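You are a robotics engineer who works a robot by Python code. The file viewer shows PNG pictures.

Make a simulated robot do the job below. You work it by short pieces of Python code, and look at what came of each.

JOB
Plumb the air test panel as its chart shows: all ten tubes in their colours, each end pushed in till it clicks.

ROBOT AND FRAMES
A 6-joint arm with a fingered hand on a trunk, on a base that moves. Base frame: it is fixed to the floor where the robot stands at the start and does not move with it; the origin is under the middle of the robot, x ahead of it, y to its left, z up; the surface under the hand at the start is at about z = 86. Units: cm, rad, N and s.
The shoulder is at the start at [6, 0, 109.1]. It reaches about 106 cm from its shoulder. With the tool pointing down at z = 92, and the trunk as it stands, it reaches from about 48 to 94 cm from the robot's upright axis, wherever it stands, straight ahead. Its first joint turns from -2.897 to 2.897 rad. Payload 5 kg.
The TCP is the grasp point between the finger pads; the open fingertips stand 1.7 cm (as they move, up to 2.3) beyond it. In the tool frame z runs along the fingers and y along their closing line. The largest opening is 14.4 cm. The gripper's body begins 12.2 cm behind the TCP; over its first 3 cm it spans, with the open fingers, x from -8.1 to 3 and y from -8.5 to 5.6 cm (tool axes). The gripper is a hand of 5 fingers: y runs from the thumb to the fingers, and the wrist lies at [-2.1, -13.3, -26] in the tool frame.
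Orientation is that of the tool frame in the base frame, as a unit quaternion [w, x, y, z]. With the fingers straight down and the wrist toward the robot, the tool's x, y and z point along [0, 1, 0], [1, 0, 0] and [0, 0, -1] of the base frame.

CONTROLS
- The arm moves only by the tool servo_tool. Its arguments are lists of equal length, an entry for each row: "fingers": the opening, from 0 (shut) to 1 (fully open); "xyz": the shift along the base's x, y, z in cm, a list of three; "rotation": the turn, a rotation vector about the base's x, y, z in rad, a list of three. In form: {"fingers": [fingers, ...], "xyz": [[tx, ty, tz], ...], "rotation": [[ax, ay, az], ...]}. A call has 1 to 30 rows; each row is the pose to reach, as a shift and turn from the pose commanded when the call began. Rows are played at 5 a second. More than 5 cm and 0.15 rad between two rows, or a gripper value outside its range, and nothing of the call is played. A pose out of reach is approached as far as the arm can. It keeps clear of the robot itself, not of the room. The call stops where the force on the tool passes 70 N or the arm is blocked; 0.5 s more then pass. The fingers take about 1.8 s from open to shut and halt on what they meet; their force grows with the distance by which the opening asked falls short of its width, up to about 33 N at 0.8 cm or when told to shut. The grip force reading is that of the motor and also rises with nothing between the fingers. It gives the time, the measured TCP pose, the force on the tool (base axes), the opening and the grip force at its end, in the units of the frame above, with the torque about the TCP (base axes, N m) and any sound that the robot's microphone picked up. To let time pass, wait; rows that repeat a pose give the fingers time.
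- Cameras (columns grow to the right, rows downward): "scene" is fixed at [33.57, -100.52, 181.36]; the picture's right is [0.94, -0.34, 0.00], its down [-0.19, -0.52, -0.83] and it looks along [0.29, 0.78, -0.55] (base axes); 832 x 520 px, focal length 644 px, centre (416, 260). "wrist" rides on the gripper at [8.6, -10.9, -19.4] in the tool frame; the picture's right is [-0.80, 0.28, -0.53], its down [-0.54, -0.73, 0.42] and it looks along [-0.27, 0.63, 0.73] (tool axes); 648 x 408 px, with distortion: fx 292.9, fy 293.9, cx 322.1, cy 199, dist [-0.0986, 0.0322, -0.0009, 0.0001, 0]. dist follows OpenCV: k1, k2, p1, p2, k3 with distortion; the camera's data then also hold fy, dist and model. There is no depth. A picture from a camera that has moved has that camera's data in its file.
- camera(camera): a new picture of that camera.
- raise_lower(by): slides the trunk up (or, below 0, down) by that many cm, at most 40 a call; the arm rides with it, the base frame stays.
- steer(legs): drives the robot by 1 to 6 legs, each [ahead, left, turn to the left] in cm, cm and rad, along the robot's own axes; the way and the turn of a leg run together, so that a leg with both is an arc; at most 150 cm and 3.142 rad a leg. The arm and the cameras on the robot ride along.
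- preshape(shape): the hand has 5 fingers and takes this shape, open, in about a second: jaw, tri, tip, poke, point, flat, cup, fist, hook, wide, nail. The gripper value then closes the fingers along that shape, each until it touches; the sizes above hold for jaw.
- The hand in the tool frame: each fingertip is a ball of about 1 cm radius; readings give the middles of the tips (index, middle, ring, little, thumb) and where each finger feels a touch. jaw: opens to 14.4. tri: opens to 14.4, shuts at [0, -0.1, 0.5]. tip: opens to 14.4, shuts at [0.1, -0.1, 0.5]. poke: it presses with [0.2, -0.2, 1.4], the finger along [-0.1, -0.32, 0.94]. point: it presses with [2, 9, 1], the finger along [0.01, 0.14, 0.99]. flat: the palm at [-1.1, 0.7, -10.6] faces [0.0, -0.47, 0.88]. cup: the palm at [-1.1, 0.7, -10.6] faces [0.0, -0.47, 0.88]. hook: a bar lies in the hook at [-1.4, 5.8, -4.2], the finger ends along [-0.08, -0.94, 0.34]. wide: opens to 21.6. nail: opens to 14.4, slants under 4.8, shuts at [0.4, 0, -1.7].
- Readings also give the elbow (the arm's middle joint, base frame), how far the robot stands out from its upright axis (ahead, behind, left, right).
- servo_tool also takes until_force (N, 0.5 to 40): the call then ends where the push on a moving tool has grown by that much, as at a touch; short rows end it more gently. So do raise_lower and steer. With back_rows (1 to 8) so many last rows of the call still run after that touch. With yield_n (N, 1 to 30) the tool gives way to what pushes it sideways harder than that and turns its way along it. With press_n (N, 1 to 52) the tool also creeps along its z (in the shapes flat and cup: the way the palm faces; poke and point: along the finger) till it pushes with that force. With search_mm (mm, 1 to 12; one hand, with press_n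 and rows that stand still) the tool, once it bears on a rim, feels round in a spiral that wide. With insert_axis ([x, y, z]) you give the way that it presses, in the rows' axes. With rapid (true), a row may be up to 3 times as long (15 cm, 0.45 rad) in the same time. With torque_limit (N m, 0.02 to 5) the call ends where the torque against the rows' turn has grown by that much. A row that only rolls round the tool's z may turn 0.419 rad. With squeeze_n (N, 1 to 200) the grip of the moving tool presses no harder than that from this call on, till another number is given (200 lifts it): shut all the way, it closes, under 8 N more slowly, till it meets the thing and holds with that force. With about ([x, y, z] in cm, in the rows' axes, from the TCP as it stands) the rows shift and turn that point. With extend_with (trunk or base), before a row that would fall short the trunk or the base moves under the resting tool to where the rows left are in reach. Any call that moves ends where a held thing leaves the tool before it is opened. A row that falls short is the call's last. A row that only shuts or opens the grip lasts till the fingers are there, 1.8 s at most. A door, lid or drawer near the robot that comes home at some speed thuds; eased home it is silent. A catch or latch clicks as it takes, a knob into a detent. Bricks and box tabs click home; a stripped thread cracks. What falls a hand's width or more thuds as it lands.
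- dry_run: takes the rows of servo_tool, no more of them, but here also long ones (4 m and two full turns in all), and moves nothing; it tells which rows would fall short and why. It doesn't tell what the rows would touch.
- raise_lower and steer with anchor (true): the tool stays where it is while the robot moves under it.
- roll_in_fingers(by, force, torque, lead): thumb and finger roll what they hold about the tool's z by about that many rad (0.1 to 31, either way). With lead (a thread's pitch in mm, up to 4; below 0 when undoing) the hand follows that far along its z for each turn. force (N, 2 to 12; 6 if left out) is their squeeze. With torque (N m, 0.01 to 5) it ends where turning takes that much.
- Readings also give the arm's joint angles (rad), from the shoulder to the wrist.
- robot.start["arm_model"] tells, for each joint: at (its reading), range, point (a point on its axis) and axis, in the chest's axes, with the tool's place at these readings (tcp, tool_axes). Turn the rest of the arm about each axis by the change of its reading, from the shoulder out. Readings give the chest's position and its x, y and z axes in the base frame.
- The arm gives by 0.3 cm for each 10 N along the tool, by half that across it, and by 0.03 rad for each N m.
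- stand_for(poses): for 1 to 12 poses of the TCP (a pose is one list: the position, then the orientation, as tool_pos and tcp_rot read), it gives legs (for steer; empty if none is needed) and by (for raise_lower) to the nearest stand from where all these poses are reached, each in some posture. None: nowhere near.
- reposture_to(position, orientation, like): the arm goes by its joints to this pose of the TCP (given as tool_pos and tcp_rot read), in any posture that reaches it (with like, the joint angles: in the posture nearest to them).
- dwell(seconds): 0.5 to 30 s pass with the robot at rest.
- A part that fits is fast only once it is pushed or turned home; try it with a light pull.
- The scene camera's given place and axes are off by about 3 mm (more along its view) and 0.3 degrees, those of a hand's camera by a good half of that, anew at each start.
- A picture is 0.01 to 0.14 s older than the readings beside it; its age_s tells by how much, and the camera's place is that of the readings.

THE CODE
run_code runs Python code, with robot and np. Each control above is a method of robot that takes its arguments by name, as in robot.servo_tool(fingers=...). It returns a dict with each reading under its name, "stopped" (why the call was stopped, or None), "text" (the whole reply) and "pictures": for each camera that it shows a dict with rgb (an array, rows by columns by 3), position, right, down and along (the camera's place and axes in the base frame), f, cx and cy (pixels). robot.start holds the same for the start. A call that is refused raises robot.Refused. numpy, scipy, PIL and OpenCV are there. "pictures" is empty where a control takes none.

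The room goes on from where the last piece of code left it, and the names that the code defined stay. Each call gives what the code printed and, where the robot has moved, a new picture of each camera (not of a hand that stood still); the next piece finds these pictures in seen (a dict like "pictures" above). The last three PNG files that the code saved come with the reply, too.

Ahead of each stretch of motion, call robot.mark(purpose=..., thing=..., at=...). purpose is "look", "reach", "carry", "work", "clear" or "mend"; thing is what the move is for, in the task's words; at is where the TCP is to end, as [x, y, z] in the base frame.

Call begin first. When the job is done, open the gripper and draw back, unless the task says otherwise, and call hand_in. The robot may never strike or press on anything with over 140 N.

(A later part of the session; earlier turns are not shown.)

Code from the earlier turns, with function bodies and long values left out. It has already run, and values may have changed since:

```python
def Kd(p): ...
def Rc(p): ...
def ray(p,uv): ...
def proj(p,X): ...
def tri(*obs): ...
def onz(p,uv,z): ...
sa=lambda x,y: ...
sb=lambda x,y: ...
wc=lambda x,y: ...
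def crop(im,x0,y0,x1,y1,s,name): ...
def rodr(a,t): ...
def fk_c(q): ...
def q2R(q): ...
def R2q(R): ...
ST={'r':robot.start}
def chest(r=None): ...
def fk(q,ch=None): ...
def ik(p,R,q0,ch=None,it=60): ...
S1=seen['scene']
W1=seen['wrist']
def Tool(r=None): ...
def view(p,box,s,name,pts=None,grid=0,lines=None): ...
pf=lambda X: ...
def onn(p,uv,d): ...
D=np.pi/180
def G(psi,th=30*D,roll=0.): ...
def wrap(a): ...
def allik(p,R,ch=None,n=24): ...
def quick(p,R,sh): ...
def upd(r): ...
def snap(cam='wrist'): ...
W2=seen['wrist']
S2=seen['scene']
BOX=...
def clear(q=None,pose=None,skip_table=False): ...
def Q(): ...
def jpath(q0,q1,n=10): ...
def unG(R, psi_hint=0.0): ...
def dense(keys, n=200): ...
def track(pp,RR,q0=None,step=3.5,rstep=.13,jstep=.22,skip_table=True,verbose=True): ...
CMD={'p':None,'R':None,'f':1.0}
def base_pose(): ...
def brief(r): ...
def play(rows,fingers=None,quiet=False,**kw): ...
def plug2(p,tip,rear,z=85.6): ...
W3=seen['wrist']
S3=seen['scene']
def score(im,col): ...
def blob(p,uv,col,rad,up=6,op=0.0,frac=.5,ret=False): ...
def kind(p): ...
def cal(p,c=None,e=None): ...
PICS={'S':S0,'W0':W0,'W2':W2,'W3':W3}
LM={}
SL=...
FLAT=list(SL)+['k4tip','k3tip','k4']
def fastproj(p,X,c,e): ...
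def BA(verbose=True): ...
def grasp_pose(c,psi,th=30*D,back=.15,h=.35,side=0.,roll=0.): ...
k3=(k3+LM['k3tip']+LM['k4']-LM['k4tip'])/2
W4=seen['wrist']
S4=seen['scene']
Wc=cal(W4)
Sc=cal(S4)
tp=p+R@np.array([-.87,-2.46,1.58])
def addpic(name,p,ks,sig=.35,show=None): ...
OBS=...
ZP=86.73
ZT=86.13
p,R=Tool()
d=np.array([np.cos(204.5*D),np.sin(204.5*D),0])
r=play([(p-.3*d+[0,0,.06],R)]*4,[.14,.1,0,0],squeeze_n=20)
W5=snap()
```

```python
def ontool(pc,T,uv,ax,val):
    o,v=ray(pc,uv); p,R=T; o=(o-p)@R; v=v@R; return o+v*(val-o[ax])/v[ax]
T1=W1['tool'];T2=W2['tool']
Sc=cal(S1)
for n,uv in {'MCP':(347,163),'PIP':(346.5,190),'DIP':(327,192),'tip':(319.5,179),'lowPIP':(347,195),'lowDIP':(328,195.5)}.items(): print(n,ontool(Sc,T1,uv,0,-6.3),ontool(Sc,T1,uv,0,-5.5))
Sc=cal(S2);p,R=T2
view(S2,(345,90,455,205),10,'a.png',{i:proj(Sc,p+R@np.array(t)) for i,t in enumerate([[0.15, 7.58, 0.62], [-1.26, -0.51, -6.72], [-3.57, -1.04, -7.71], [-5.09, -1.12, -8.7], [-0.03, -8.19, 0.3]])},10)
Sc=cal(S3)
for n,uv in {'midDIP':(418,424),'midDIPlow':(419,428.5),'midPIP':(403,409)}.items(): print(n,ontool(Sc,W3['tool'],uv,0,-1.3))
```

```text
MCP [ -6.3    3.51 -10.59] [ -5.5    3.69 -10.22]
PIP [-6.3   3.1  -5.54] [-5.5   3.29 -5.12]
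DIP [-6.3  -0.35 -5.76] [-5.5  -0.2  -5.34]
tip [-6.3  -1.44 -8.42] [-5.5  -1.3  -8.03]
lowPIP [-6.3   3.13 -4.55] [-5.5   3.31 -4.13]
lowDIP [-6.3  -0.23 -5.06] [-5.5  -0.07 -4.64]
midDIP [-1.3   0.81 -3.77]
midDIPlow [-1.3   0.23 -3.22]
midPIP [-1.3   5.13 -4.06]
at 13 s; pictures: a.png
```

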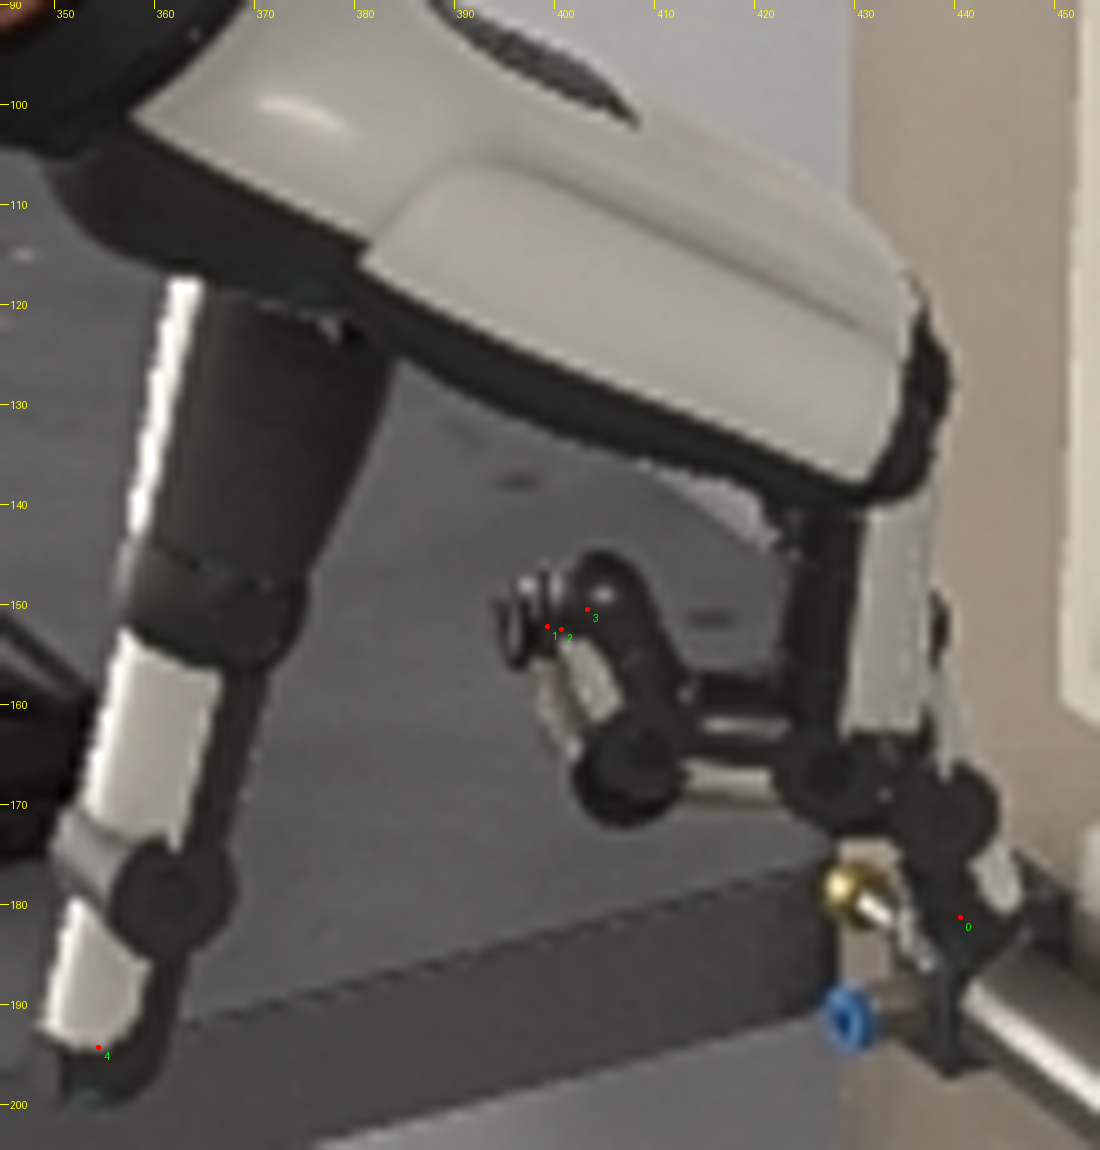

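```python
robot.mark(purpose='mend',thing='black tube end',at=[58.8,-27.3,86.5])
p,R=Tool();Rg=G(204.5*D,25*D)
rows=[(p,R),(p+[0,0,.3],R),(p+[0,0,1.6],G(204.5*D,27.5*D)),(p+[0,0,2.6],Rg)]
r=play(rows,[.12,.15,.15,.15])
r=upd(robot.preshape(shape='nail'));CMD['f']=1.0;print(r['text'])
pb,Rb=base_pose()
r=play([(pb+[0,0,-.15*i],Rb) for i in range(1,9)],np.r_[np.linspace(.85,.16,6),.16,.16]);print(r['fingertips'])
```

```text
t=14.4 pos=[59.04, -27.06, 90.31] F=[0.5, 0.2, -0.3] T=[0.01, 0.03, -0.01] w=1.78 g=0.0 q=[0.384, 0.848, 0.0, 1.422, -0.476, 1.972, -2.941] stop=None | joints allow a turn about the tool's z of: [1.745, 0.0]
time_s: 15.3
tool_pos: [59.02, -27.04, 90.3]
tcp_rot: [-0.212, -0.206, 0.954, -0.046]
ft_force: [-0.2, 0.3, 0.1]
wrist_torque: [0.02, 0.0, 0.01]
width: 13.2
grip_force: 0.0
shape: nail
fingertips: [[0.0, 8.11, 0.44], [-1.17, -0.54, -6.67], [-3.51, -0.98, -7.93], [-5.03, -1.12, -8.83], [0.02, -8.18, 0.27]]
joint angles: [0.384, 0.85, 0.0, 1.421, -0.478, 1.976, -2.941]
elbow: [44.72, -21.35, 136.27]
trunk travel left (down, up): [-57.0, 2.0]
robot x, y, heading: [11.73, -9.99, -0.0]
stands out: [70.9, 31.9, 31.9, 31.9]
chest position: [11.87, -10.28, 116.07]
chest axes: [[1.0, 0.0, -0.0013], [0.0, 1.0, 0.0003], [0.0013, -0.0003, 1.0]]
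t=17.4 pos=[58.94, -27.11, 89.15] F=[-0.3, -0.9, -0.4] T=[-0.01, 0.02, 0.02] w=2.81 g=0.5 q=[0.384, 0.869, 0.0, 1.417, -0.466, 1.951, -2.93] stop=None | joints allow a turn about the tool's z of: [1.745, 0.0]
[[0.27, 2.15, -1.55], [-1.17, -0.54, -6.67], [-3.51, -0.98, -7.93], [-5.03, -1.12, -8.83], [0.28, -2.59, -1.75]]
at 17 s; pictures: scene, wrist
```

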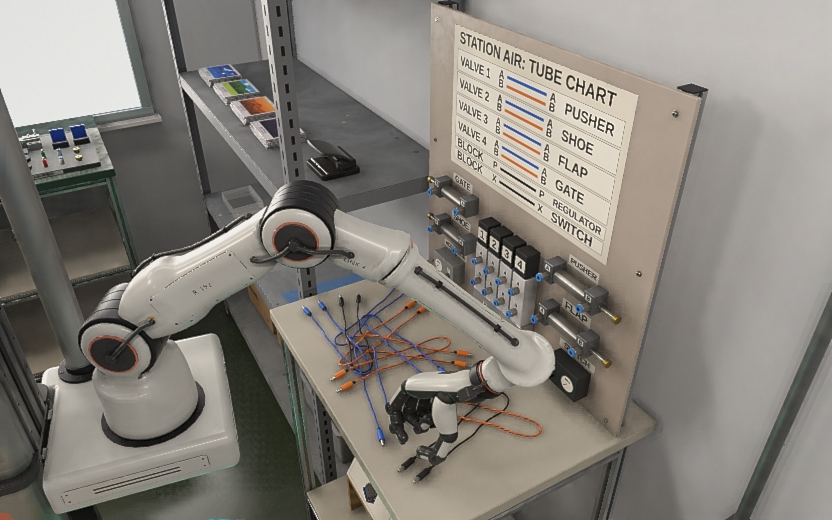

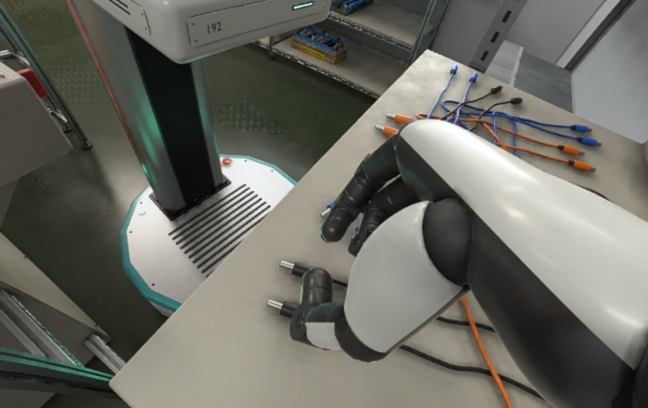

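```python
W6=seen['wrist'];W6['tool']=Tool();S6=seen['scene']
p,R=Tool();Wc=cal(W6);Sc=cal(S6)
ft=lambda i:Tool()[0]+Tool()[1]@np.array(ST['r']['fingertips'][i])
view(W6,(255,180,385,365),7,'a.png',{'i':proj(Wc,ft(0)),'t':proj(Wc,ft(4)),'k3':proj(Wc,LM['k3']),'k3tip':proj(Wc,LM['k3tip']),'k4tip':proj(Wc,LM['k4tip'])},10)
view(S6,(375,385,475,495),11,'b.png',{'i':proj(Sc,ft(0)),'t':proj(Sc,ft(4))},10)
```

```text
at 17 s; pictures: a.png, b.png
```

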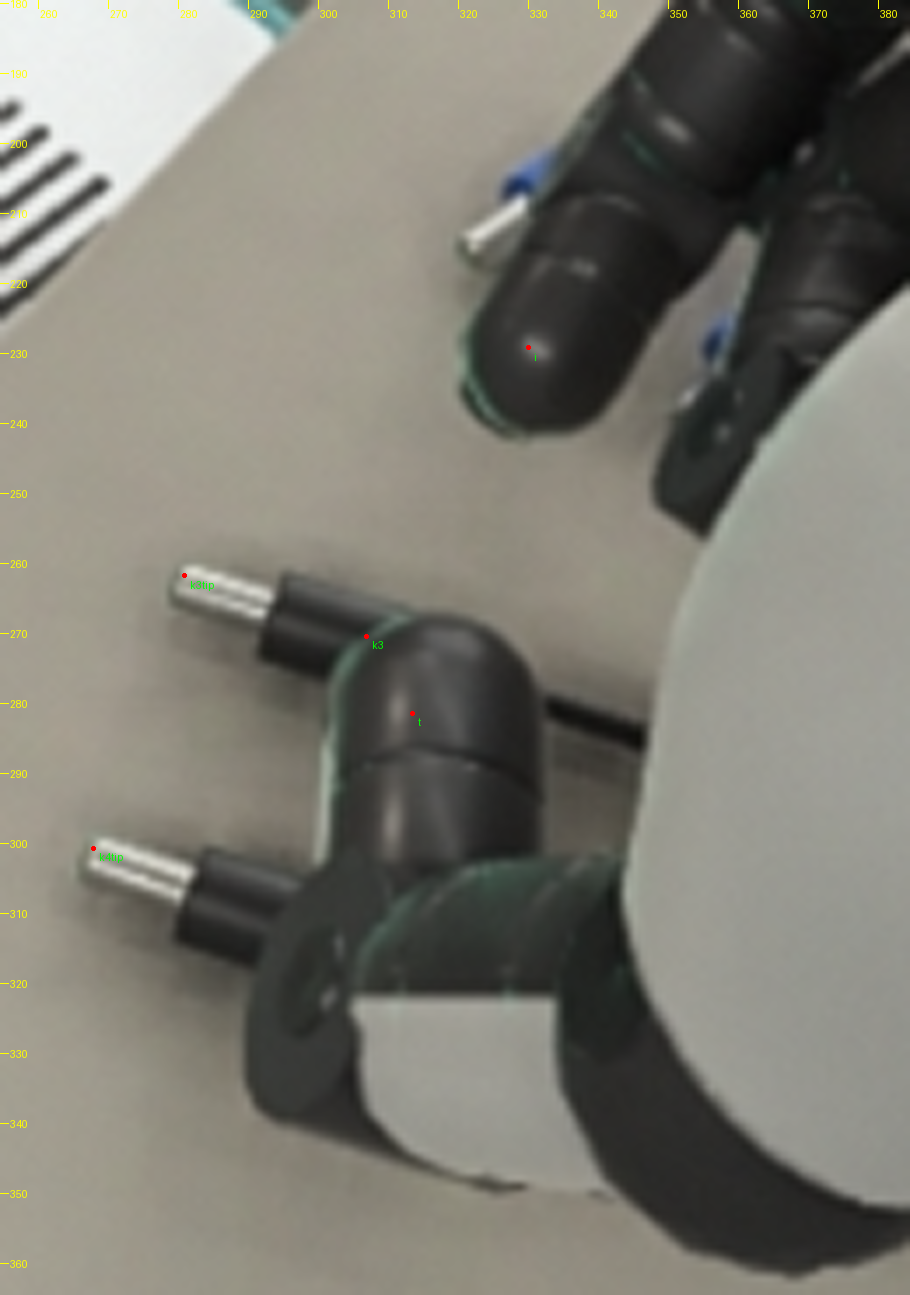

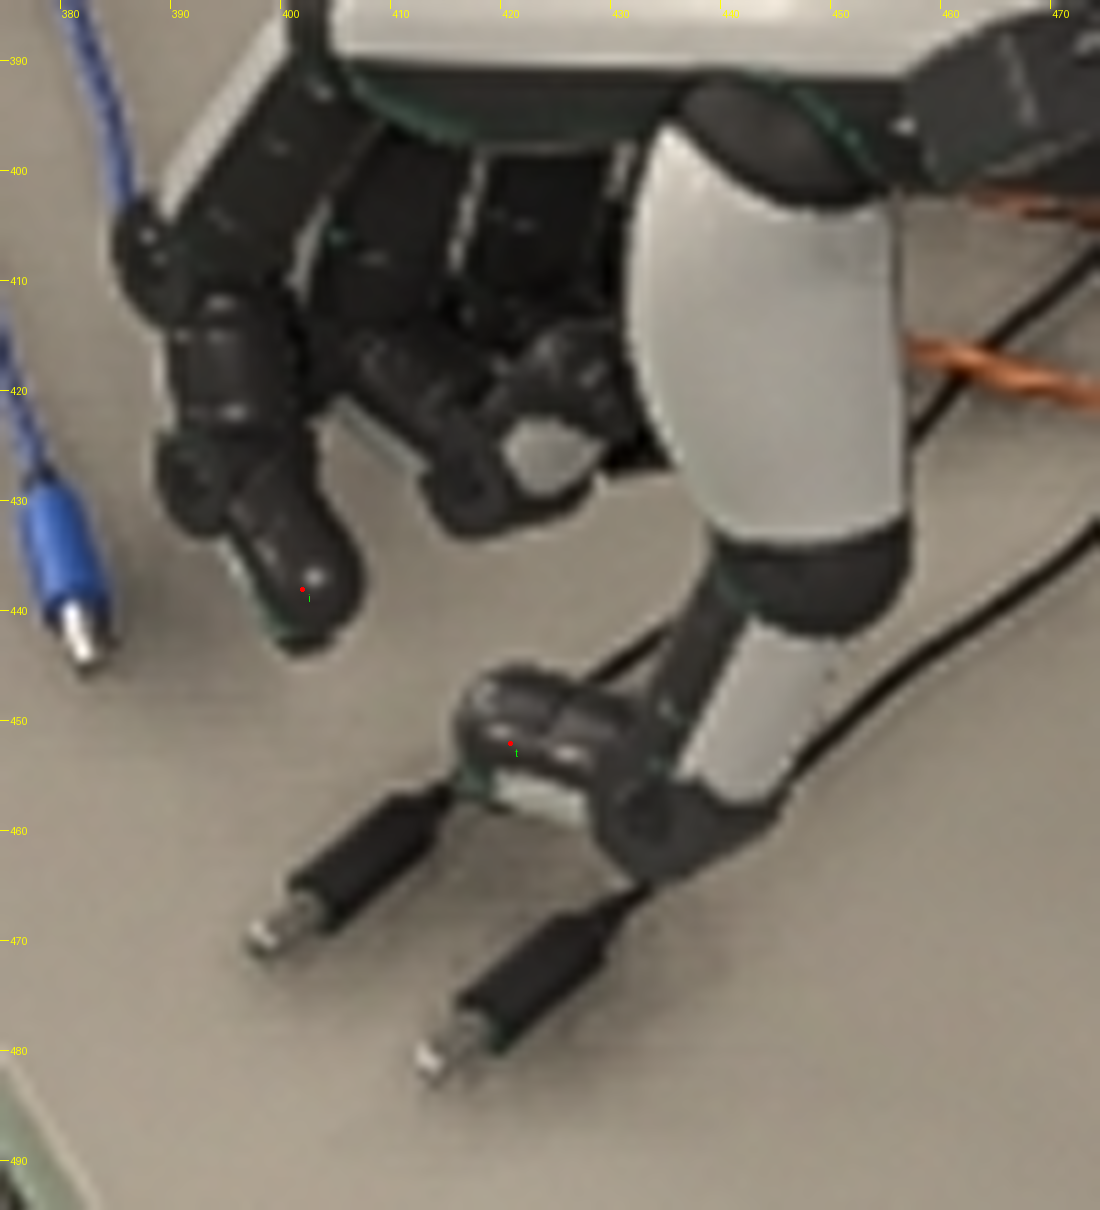

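```python
p,R=Tool()
tt=lambda X:(X-p)@R
for n,(a,b) in {'thumbIP_side':((433.5,459),(298,322)),'idxnail':((402,443.7),(324.5,239.5)),'thumbtipc':((421.5,450.5),(316.5,280)),'idxtipc':((402.5,437.5),(331.5,231.5)),'midDIPside':((417.5,429),(356,241))}.items():
    X,e=tri((Sc,a),(Wc,b));print(n,tt(X),e,'z',X[2])
print('thumb nail', ontool(Sc,(p,R),(417.5,456.8),0,.6))
print(ik(LM['k4']+[0,0,0],G(204.5*D,25*D),Q()),ik(LM['k4']+[0,0,2.5],G(204.5*D,25*D),Q()))
for k,uv in {'k3tip':(279.5,263),'k4tip':(266.8,302.6)}.items(): print(k,onz(Wc,uv,ZP),LM[k])
```

```text
thumbIP_side [ 0.84 -5.83 -2.67] [0.05, 0.05] z 91.92701263131973
idxnail [-0.09  1.93 -0.34] [0.08, 0.08] z 89.42010850693246
thumbtipc [ 0.24 -2.55 -2.07] [0.01, 0.01] z 91.12757792941521
idxtipc [ 0.09  2.14 -1.56] [0.09, 0.09] z 90.5968454198358
midDIPside [-0.52  0.26 -4.56] [0.05, 0.05] z 93.05447291052764
thumb nail [ 0.6  -2.44 -0.77]
(array([ 0.42,  0.98,  0.  ,  1.29, -0.52,  1.99, -2.98]), np.float64(4.6282004262214715e-05)) (array([ 0.42,  0.93,  0.  ,  1.3 , -0.54,  2.04, -3.  ]), np.float64(2.7218231552019792e-05))
k3tip [ 56.46 -28.53  86.73] [ 56.47 -28.36  86.73]
k4tip [ 58.23 -31.66  86.73] [ 58.19 -31.5   86.74]
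at 17 s; pictures: none, as the robot has not moved
```

```python
PIN=np.array([0.27,-0.2,-1.65])
SPH=np.array([(.2,1.6,-1.55,.95),(.2,-1.6,-1.9,1.),(.3,3.2,-3.3,1.1),(1,4.5,-8,2),(-3,4,-8,2.2),(-6.5,3.5,-10,1.8),(-6.3,3.1,-5.7,1.1),(-1.4,2.5,-4.2,1.1),(-.2,-4.9,-2.7,1.25),(1,-6,-9,2.5),(0,-2,-13,3.4),(-5,-2,-13,3.2),(-2,-7,-18,4.5),(-2.1,-13.3,-26,5.8),(8.6,-10.9,-19.4,2.5)])
k4=LM['k4']+[.02,-.08,0]
for ps,ro in ((204.5,0),(204.5,-4),(202,-4),(202,0)):
    pg,Rg=grasp_pose(k4,ps*D,25*D,back=.15,h=.6,side=.1,roll=ro*D);print(ps,ro,ik(pg,Rg,Q())[0],ik(pg+[0,0,2],Rg,Q())[0],clear(pose=(pg,Rg),skip_table=True))
pg,Rg=grasp_pose(k4,202*D,25*D,back=.15,h=.6,side=.1,roll=-3*D)
rows,info=track(*dense([base_pose(),(pg+[-.3,.6,2.6],Rg),(pg+[0,0,.9],Rg)]),step=1.5)
print(pg)
```

```text
204.5 0 [ 0.43  0.99  0.    1.29 -0.5   1.97 -2.97] [ 0.43  0.95  0.    1.3  -0.52  2.   -2.99] (0.7, 'table:thb2')
204.5 -4 [ 0.44  1.04  0.    1.23 -0.54  2.08 -3.06] [ 0.44  1.    0.    1.24 -0.56  2.11 -3.08] (0.4, 'table:thb2')
202 -4 [ 0.45  1.04  0.    1.23 -0.51  2.07 -3.03] [ 0.45  1.    0.    1.24 -0.53  2.11 -3.05] (0.4, 'table:thb2')
202 0 [ 0.44  0.99  0.    1.29 -0.48  1.96 -2.95] [ 0.44  0.95  0.    1.3  -0.5   2.   -2.96] (0.7, 'table:thb2')
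{'ok': True, 'n': 6, 'lim': -0.02, 'minj6': 1.95, 'clear': (1.4, 'table:thb2'), 'qend': array([ 0.45,  1.01,  0.  ,  1.25, -0.51,  2.06, -3.02])}
[ 60.01 -30.57  85.75]
at 17 s; pictures: none, as the robot has not moved
```

```python
robot.mark(purpose='reach',thing='black tube end',at=[60,-30.6,86.3])
pg,Rg=grasp_pose(k4,203.5*D,25*D,back=.15,h=.6,side=.1,roll=0)
rows,info=track(*dense([base_pose(),(pg+[-.3,.6,2.6],Rg),(pg+[0,0,1.2],Rg)]),step=1.5)
r=play(rows,0.14)
r=play([(pg+[0,0,z],Rg) for z in np.arange(.95,-.7,-.2)],0.14,until_force=2.5)
print(pg,r['fingertips'])
W7=snap();view(W7,(255,180,385,365),7,'a.png',None,10)
```

```text
{'ok': True, 'n': 6, 'lim': 0.03, 'minj6': 1.95, 'clear': (1.9, 'table:thb2'), 'qend': array([ 0.43,  0.97,  0.  ,  1.3 , -0.51,  1.99, -2.97])}
t=18.9 pos=[60.01, -30.66, 86.68] F=[1.2, -0.4, -0.2] T=[-0.02, 0.03, -0.02] w=1.88 g=0.2 q=[0.435, 0.972, 0.0, 1.295, -0.506, 1.986, -2.972] stop=None | joints allow a turn about the tool's z of: [1.745, 0.0]
t=20.4 pos=[59.87, -30.74, 86.22] F=[-0.5, 0.5, 1.4] T=[0.03, 0.01, 0.03] w=1.88 g=0.1 q=[0.435, 0.979, 0.0, 1.293, -0.499, 1.974, -2.969] stop=stopped in row 5: the force on the tool changed by as much as was asked; the commanded pose now lies on the row's line, as far along as the tool got | touch: [[-0.11, 3.65, -1.15], -, -, -, -] | joints allow a turn about the tool's z of: [1.745, 0.0] | stopped in row 5: the force on the tool changed by as much as was asked; the commanded pose now lies on the row's line, as far along as the tool got
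[ 60.04 -30.65  85.73] [[0.4, 2.05, -1.58], [-1.17, -0.54, -6.67], [-3.51, -0.98, -7.93], [-5.25, -1.16, -8.78], [0.3, -2.14, -1.82]]
at 20 s; pictures: scene, wrist, a.png
```

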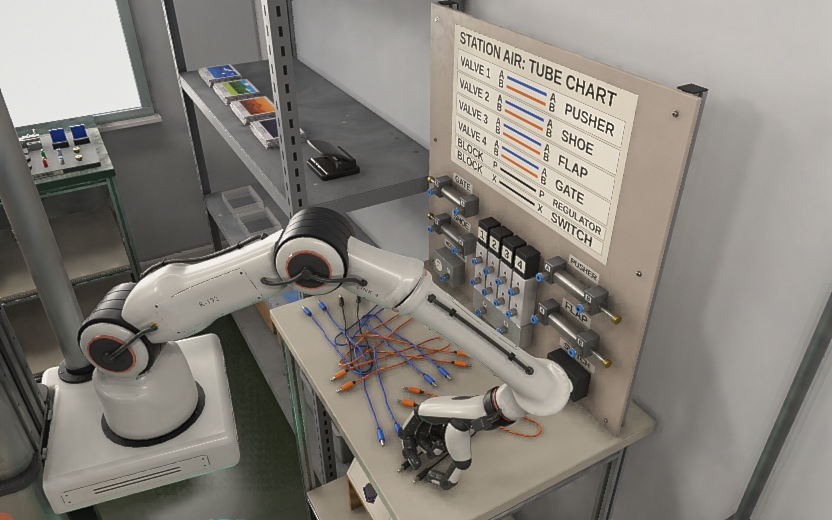

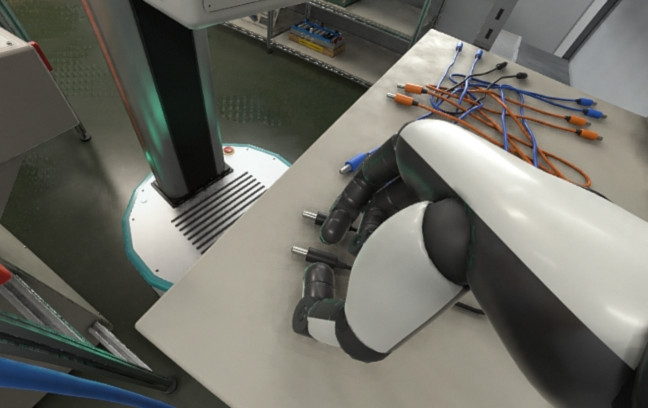

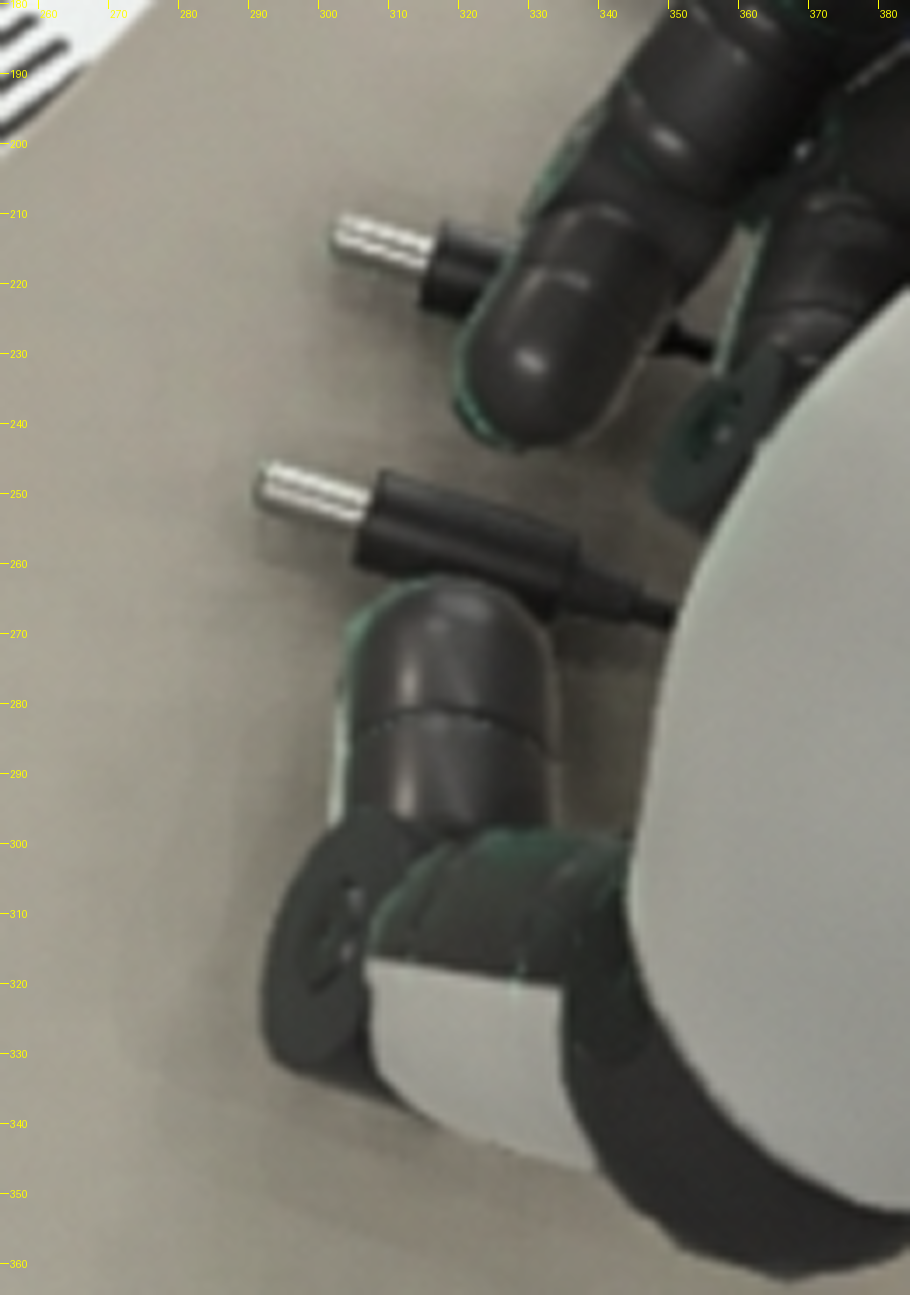

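```python
p,R=Tool();Wc=cal(W7)
print('plug in tool',(onz(Wc,(321,256.7),ZP)-p)@R)
l=-R[:,1]
r=play([(p+.12*l,Rg)]*2+[(p+.15*l+[0,0,-.1],Rg)],0.105)
p,R=base_pose()
r=play([(p,R)]*5,0.105,press_n=3,insert_axis=[0,0,-1])
print(r['fingertips'])
W7=snap();view(W7,(275,200,375,320),9,'a.png',None,10)
```

```text
plug in tool [-0.18  0.06 -0.65]
t=21.4 pos=[60.06, -30.78, 86.11] F=[0.6, -0.6, 2.3] T=[0.12, 0.07, 0.04] w=1.27 g=0.0 q=[0.436, 0.983, 0.0, 1.29, -0.501, 1.974, -2.969] stop=None | touch: [[-0.42, 4.14, -2.18], -, -, -, -] | joints allow a turn about the tool's z of: [1.745, 0.0]
t=22.7 pos=[60.04, -30.75, 86.07] F=[0.5, -0.4, 3.2] T=[0.13, -0.01, 0.03] w=1.53 g=0.1 q=[0.436, 0.986, 0.0, 1.286, -0.503, 1.979, -2.974] stop=None | mean force: [-0.39, -0.1, 2.76] | touch: [[-0.44, 4.27, -2.31], -, -, -, -] | joints allow a turn about the tool's z of: [1.745, 0.0]
[[0.39, 1.64, -1.58], [-1.18, -0.47, -6.75], [-3.53, -1.03, -7.8], [-5.21, -1.12, -8.67], [0.31, -1.88, -1.64]]
at 23 s; pictures: scene, wrist, a.png
```

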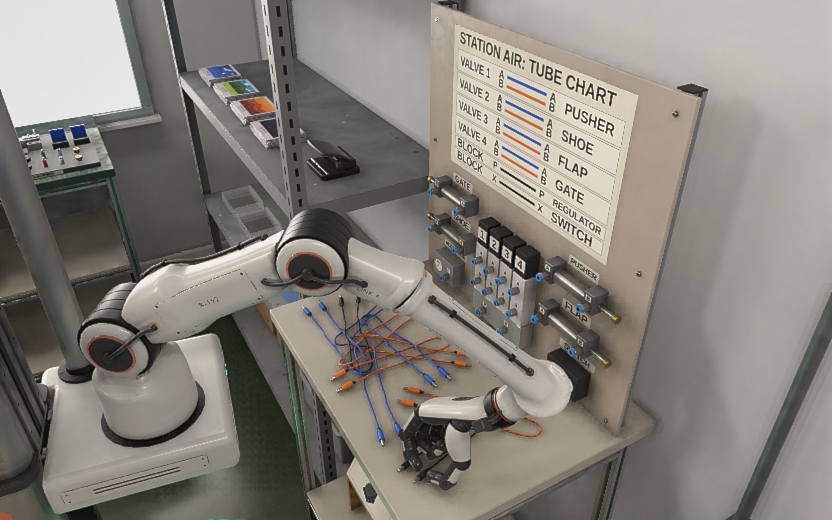

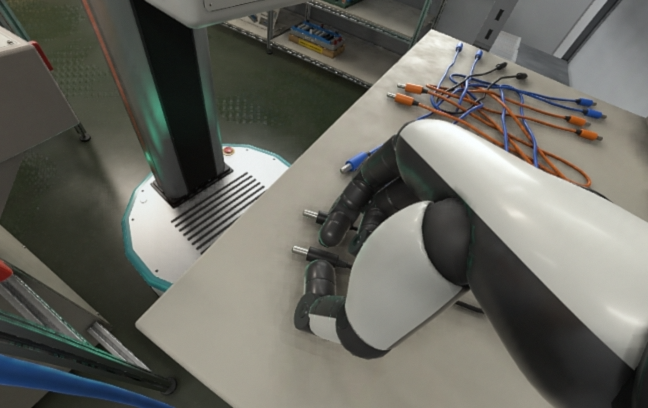

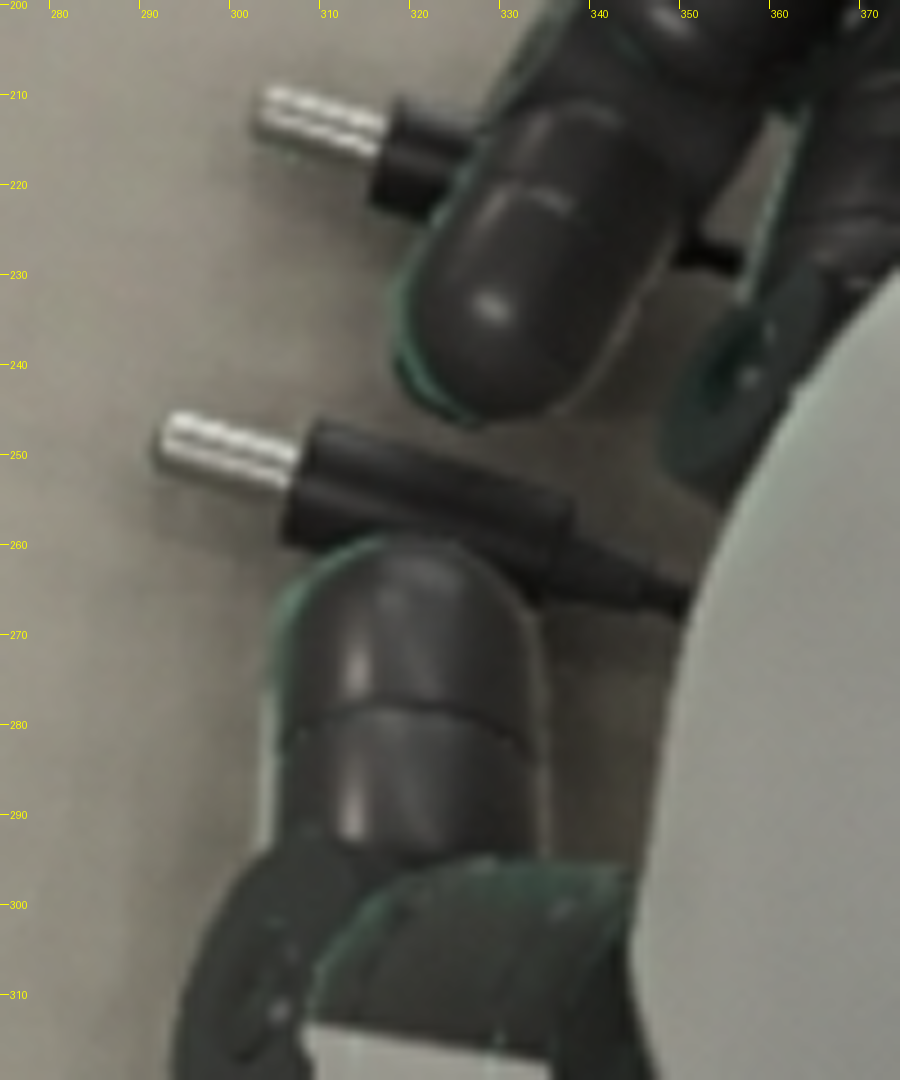

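```python
p,R=Tool()
r=play([(p+.3*l+[0,0,.1],Rg),(p+.8*l+[0,0,.1],Rg),(p+1.2*l+[0,0,0.0],Rg)],0.125)
p,R=base_pose()
r=play([(p+[0,0,-z],R) for z in np.arange(.15,1,.15)],0.125,until_force=3)
print(r['fingertips'])
W7=snap();view(W7,(275,190,375,320),9,'a.png',None,10)
```

```text
t=23.8 pos=[60.46, -31.9, 86.0] F=[0.1, -1.1, 1.3] T=[0.1, 0.04, 0.01] w=1.8 g=0.1 q=[0.449, 1.012, 0.0, 1.236, -0.529, 2.014, -2.998] stop=None | touch: [[-0.44, 4.62, -2.36], -, -, -, -] | joints allow a turn about the tool's z of: [1.745, 0.0]
t=25.0 pos=[60.47, -31.89, 85.95] F=[0.5, 0.0, -0.3] T=[-0.01, -0.01, 0.0] w=1.79 g=0.1 q=[0.449, 1.011, 0.0, 1.239, -0.529, 2.011, -2.995] stop=stopped in row 3: the force on the tool changed by as much as was asked; the commanded pose now lies on the row's line, as far along as the tool got | joints allow a turn about the tool's z of: [1.745, 0.0] | stopped in row 3: the force on the tool changed by as much as was asked; the commanded pose now lies on the row's line, as far along as the tool got
[[0.4, 2.09, -1.6], [-1.18, -0.47, -6.75], [-3.53, -1.03, -7.8], [-5.21, -1.12, -8.67], [0.31, -1.99, -1.68]]
at 25 s; pictures: scene, wrist, a.png
```

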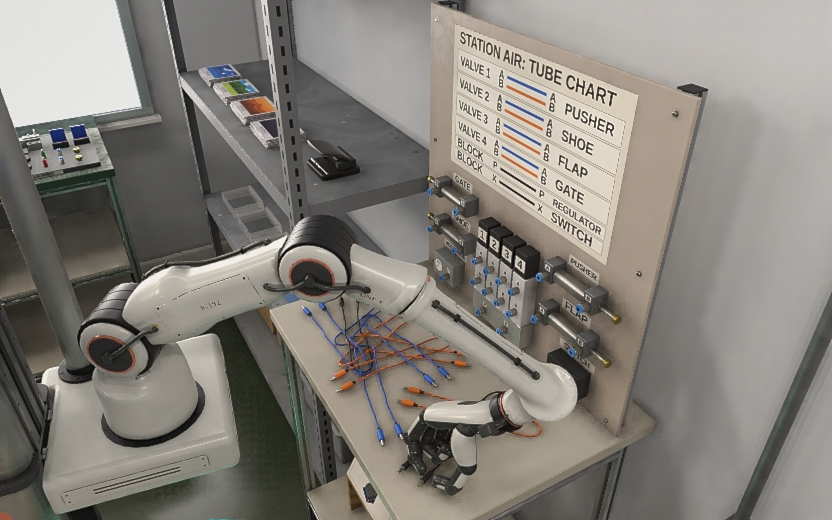

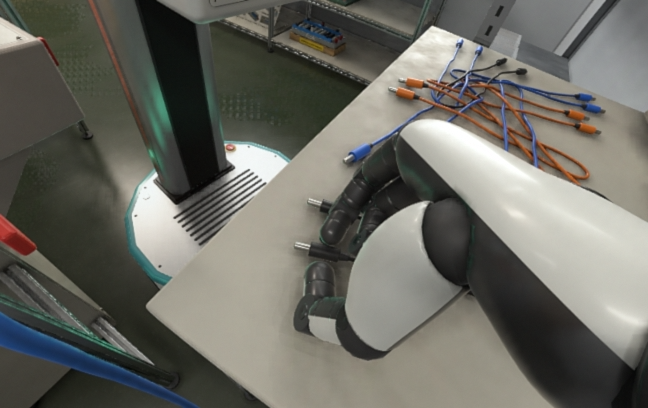

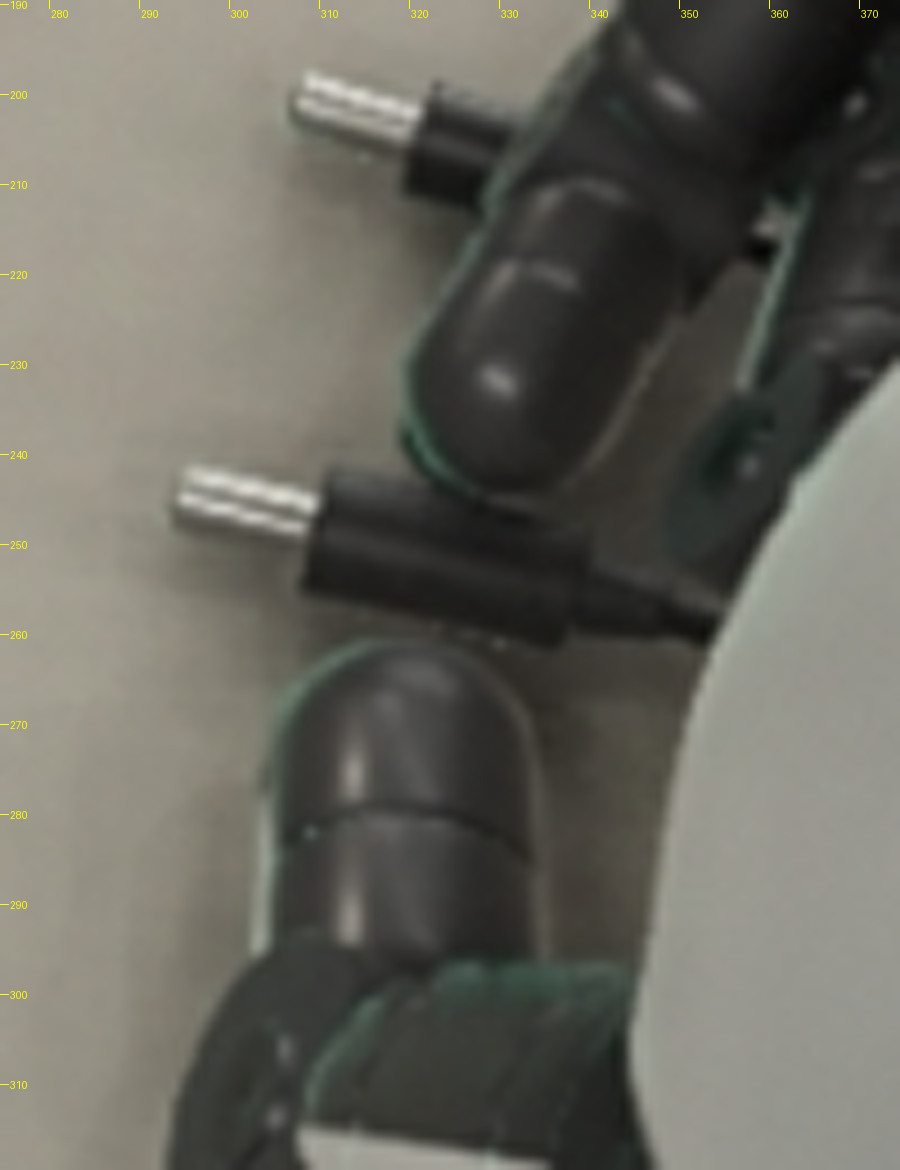

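```python
p,R=Tool()
r=play([(p,R)]*4,0.125,press_n=3,insert_axis=[0,0,-1])
print(r['text'])
```

```text
t=26.0 pos=[60.63, -31.91, 85.88] F=[0.2, 0.2, 1.9] T=[0.12, 0.06, 0.02] w=1.76 g=0.1 q=[0.449, 1.016, 0.0, 1.236, -0.527, 2.009, -2.995] stop=None | mean force: [0.35, -0.23, 1.02] | touch: [[-0.35, 4.78, -2.36], -, -, -, -] | joints allow a turn about the tool's z of: [1.745, 0.0]
time_s: 26.0
tool_pos: [60.63, -31.91, 85.88]
tcp_rot: [-0.211, -0.199, 0.956, -0.042]
ft_force: [0.2, 0.2, 1.9]
mean force: [0.35, -0.23, 1.02]
wrist_torque: [0.12, 0.06, 0.02]
width: 1.76
grip_force: 0.1
shape: nail
fingertips: [[0.43, 1.94, -1.61], [-1.18, -0.47, -6.75], [-3.53, -1.03, -7.8], [-5.21, -1.12, -8.67], [0.31, -1.99, -1.68]]
touch: [[-0.35, 4.78, -2.36], -, -, -, -]
joint angles: [0.449, 1.016, 0.0, 1.236, -0.527, 2.009, -2.995]
elbow: [46.41, -23.98, 131.42]
joints allow a turn about the tool's z of: [1.745, 0.0]
trunk travel left (down, up): [-57.0, 2.0]
robot x, y, heading: [11.73, -9.99, -0.0]
stands out: [72.2, 31.9, 31.9, 34.8]
chest position: [11.88, -10.3, 116.08]
chest axes: [[1.0, 0.0, -0.0013], [0.0, 1.0, 0.0004], [0.0013, -0.0004, 1.0]]
at 26 s; pictures: scene, wrist
```

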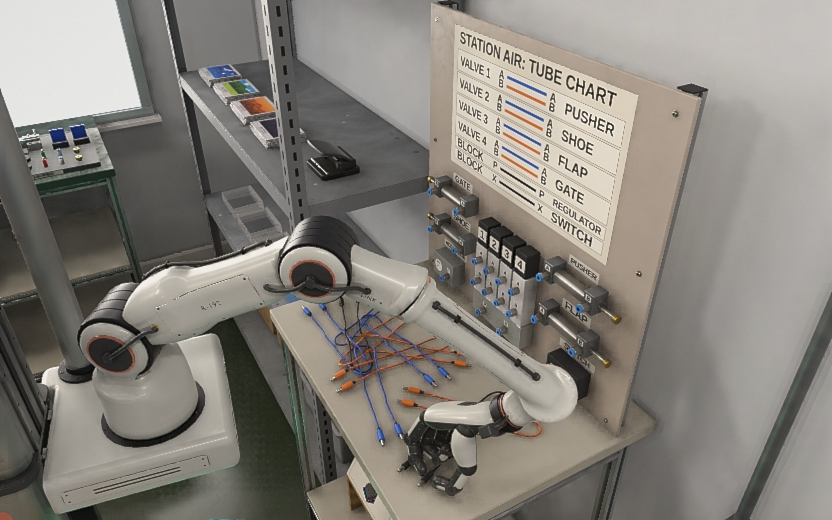

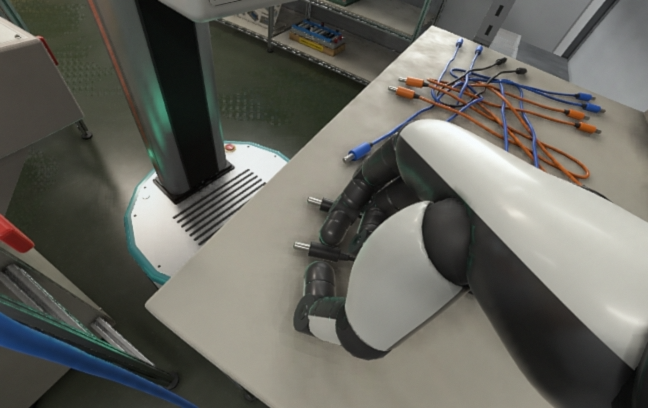

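```python
p,R=Tool()
r=play([(p,R)]*3,0.0,press_n=3,insert_axis=[0,0,-1],squeeze_n=5)
print(r['fingertips'])
W7=snap();view(W7,(275,190,375,320),9,'a.png',None,10)
```

```text
t=28.3 pos=[60.58, -32.01, 85.64] F=[-0.2, -0.4, 2.5] T=[0.01, -0.01, -0.01] w=0.34 g=5.1 q=[0.447, 1.018, 0.0, 1.237, -0.524, 2.002, -2.99] stop=None | mean force: [-0.59, -0.02, 3.36] | touch: [[0.15, 0.4, -1.22], -, -, -, [0.35, -0.64, -1.11]] | joints allow a turn about the tool's z of: [1.745, 0.0]
[[0.47, 1.1, -1.6], [-1.18, -0.41, -8.01], [-3.6, -0.7, -9.05], [-5.26, -0.93, -9.76], [0.32, -1.38, -1.76]]
at 28 s; pictures: scene, wrist, a.png
```

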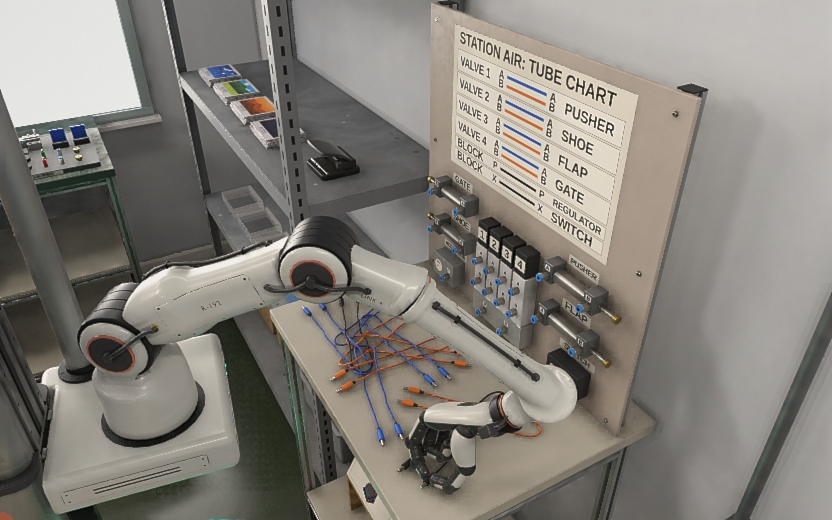

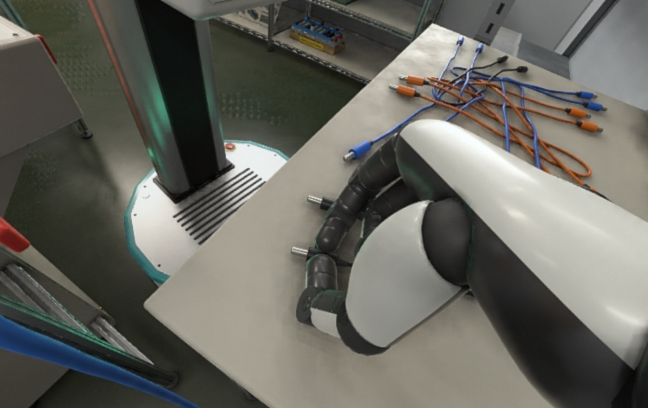

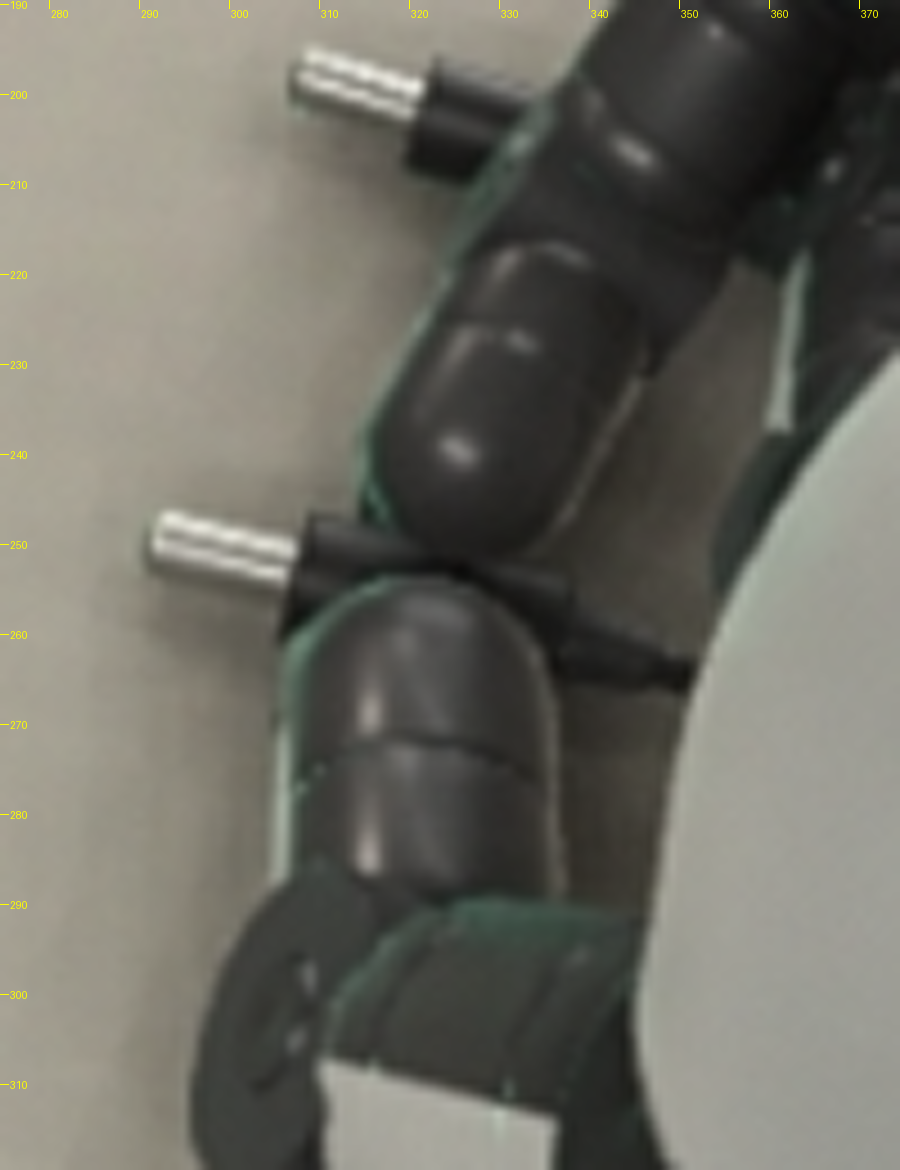

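```python
p,R=Tool()
r=play([(p,R)]*3,0.0,squeeze_n=18)
print(r['fingertips'])
robot.mark(purpose='carry',thing='black tube end to switch X',at=[87.3,-21,90])
R2=G(200*D,25*D)
r=play([(p+[0,0,.5],R),(p+[0,0,1.3],G(202*D,25*D)),(p+[-.2,.2,2.3],G(201*D,25*D)),(p+[-.3,.4,3.2],R2)],0.0)
print(r['fingertips'])
W8=snap();S8=snap('scene');view(W8,(275,190,375,320),9,'a.png',None,10);view(S8,(390,410,490,500),11,'b.png',None,10)
```

```text
t=29.2 pos=[60.57, -32.01, 85.62] F=[-0.5, -0.3, 3.4] T=[0.0, 0.01, 0.02] w=0.34 g=18.1 q=[0.447, 1.018, 0.0, 1.237, -0.524, 2.0, -2.99] stop=None | mean force: [-0.4, 0.04, 2.99] | touch: [[0.25, 0.4, -1.04], -, -, -, [0.43, -0.66, -0.83]] | joints allow a turn about the tool's z of: [1.745, 0.0]
[[0.49, 1.09, -1.57], [-1.2, -0.25, -8.24], [-3.58, -0.6, -9.15], [-5.33, -0.69, -9.99], [0.26, -1.32, -1.83]]
t=30.4 pos=[60.34, -31.53, 88.83] F=[0.5, 0.1, -0.5] T=[-0.04, -0.01, 0.01] w=0.25 g=8.4 q=[0.459, 0.949, 0.0, 1.276, -0.511, 2.035, -2.971] stop=None | touch: [[0.15, 0.4, -1.0], -, -, -, [0.24, -0.6, -0.95]] | joints allow a turn about the tool's z of: [1.745, 0.0]
[[0.59, 1.08, -1.52], [-1.17, -0.26, -8.39], [-3.59, -0.6, -9.31], [-5.33, -0.79, -10.08], [0.26, -1.32, -1.83]]
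at 30 s; pictures: scene, wrist, a.png, b.png
```

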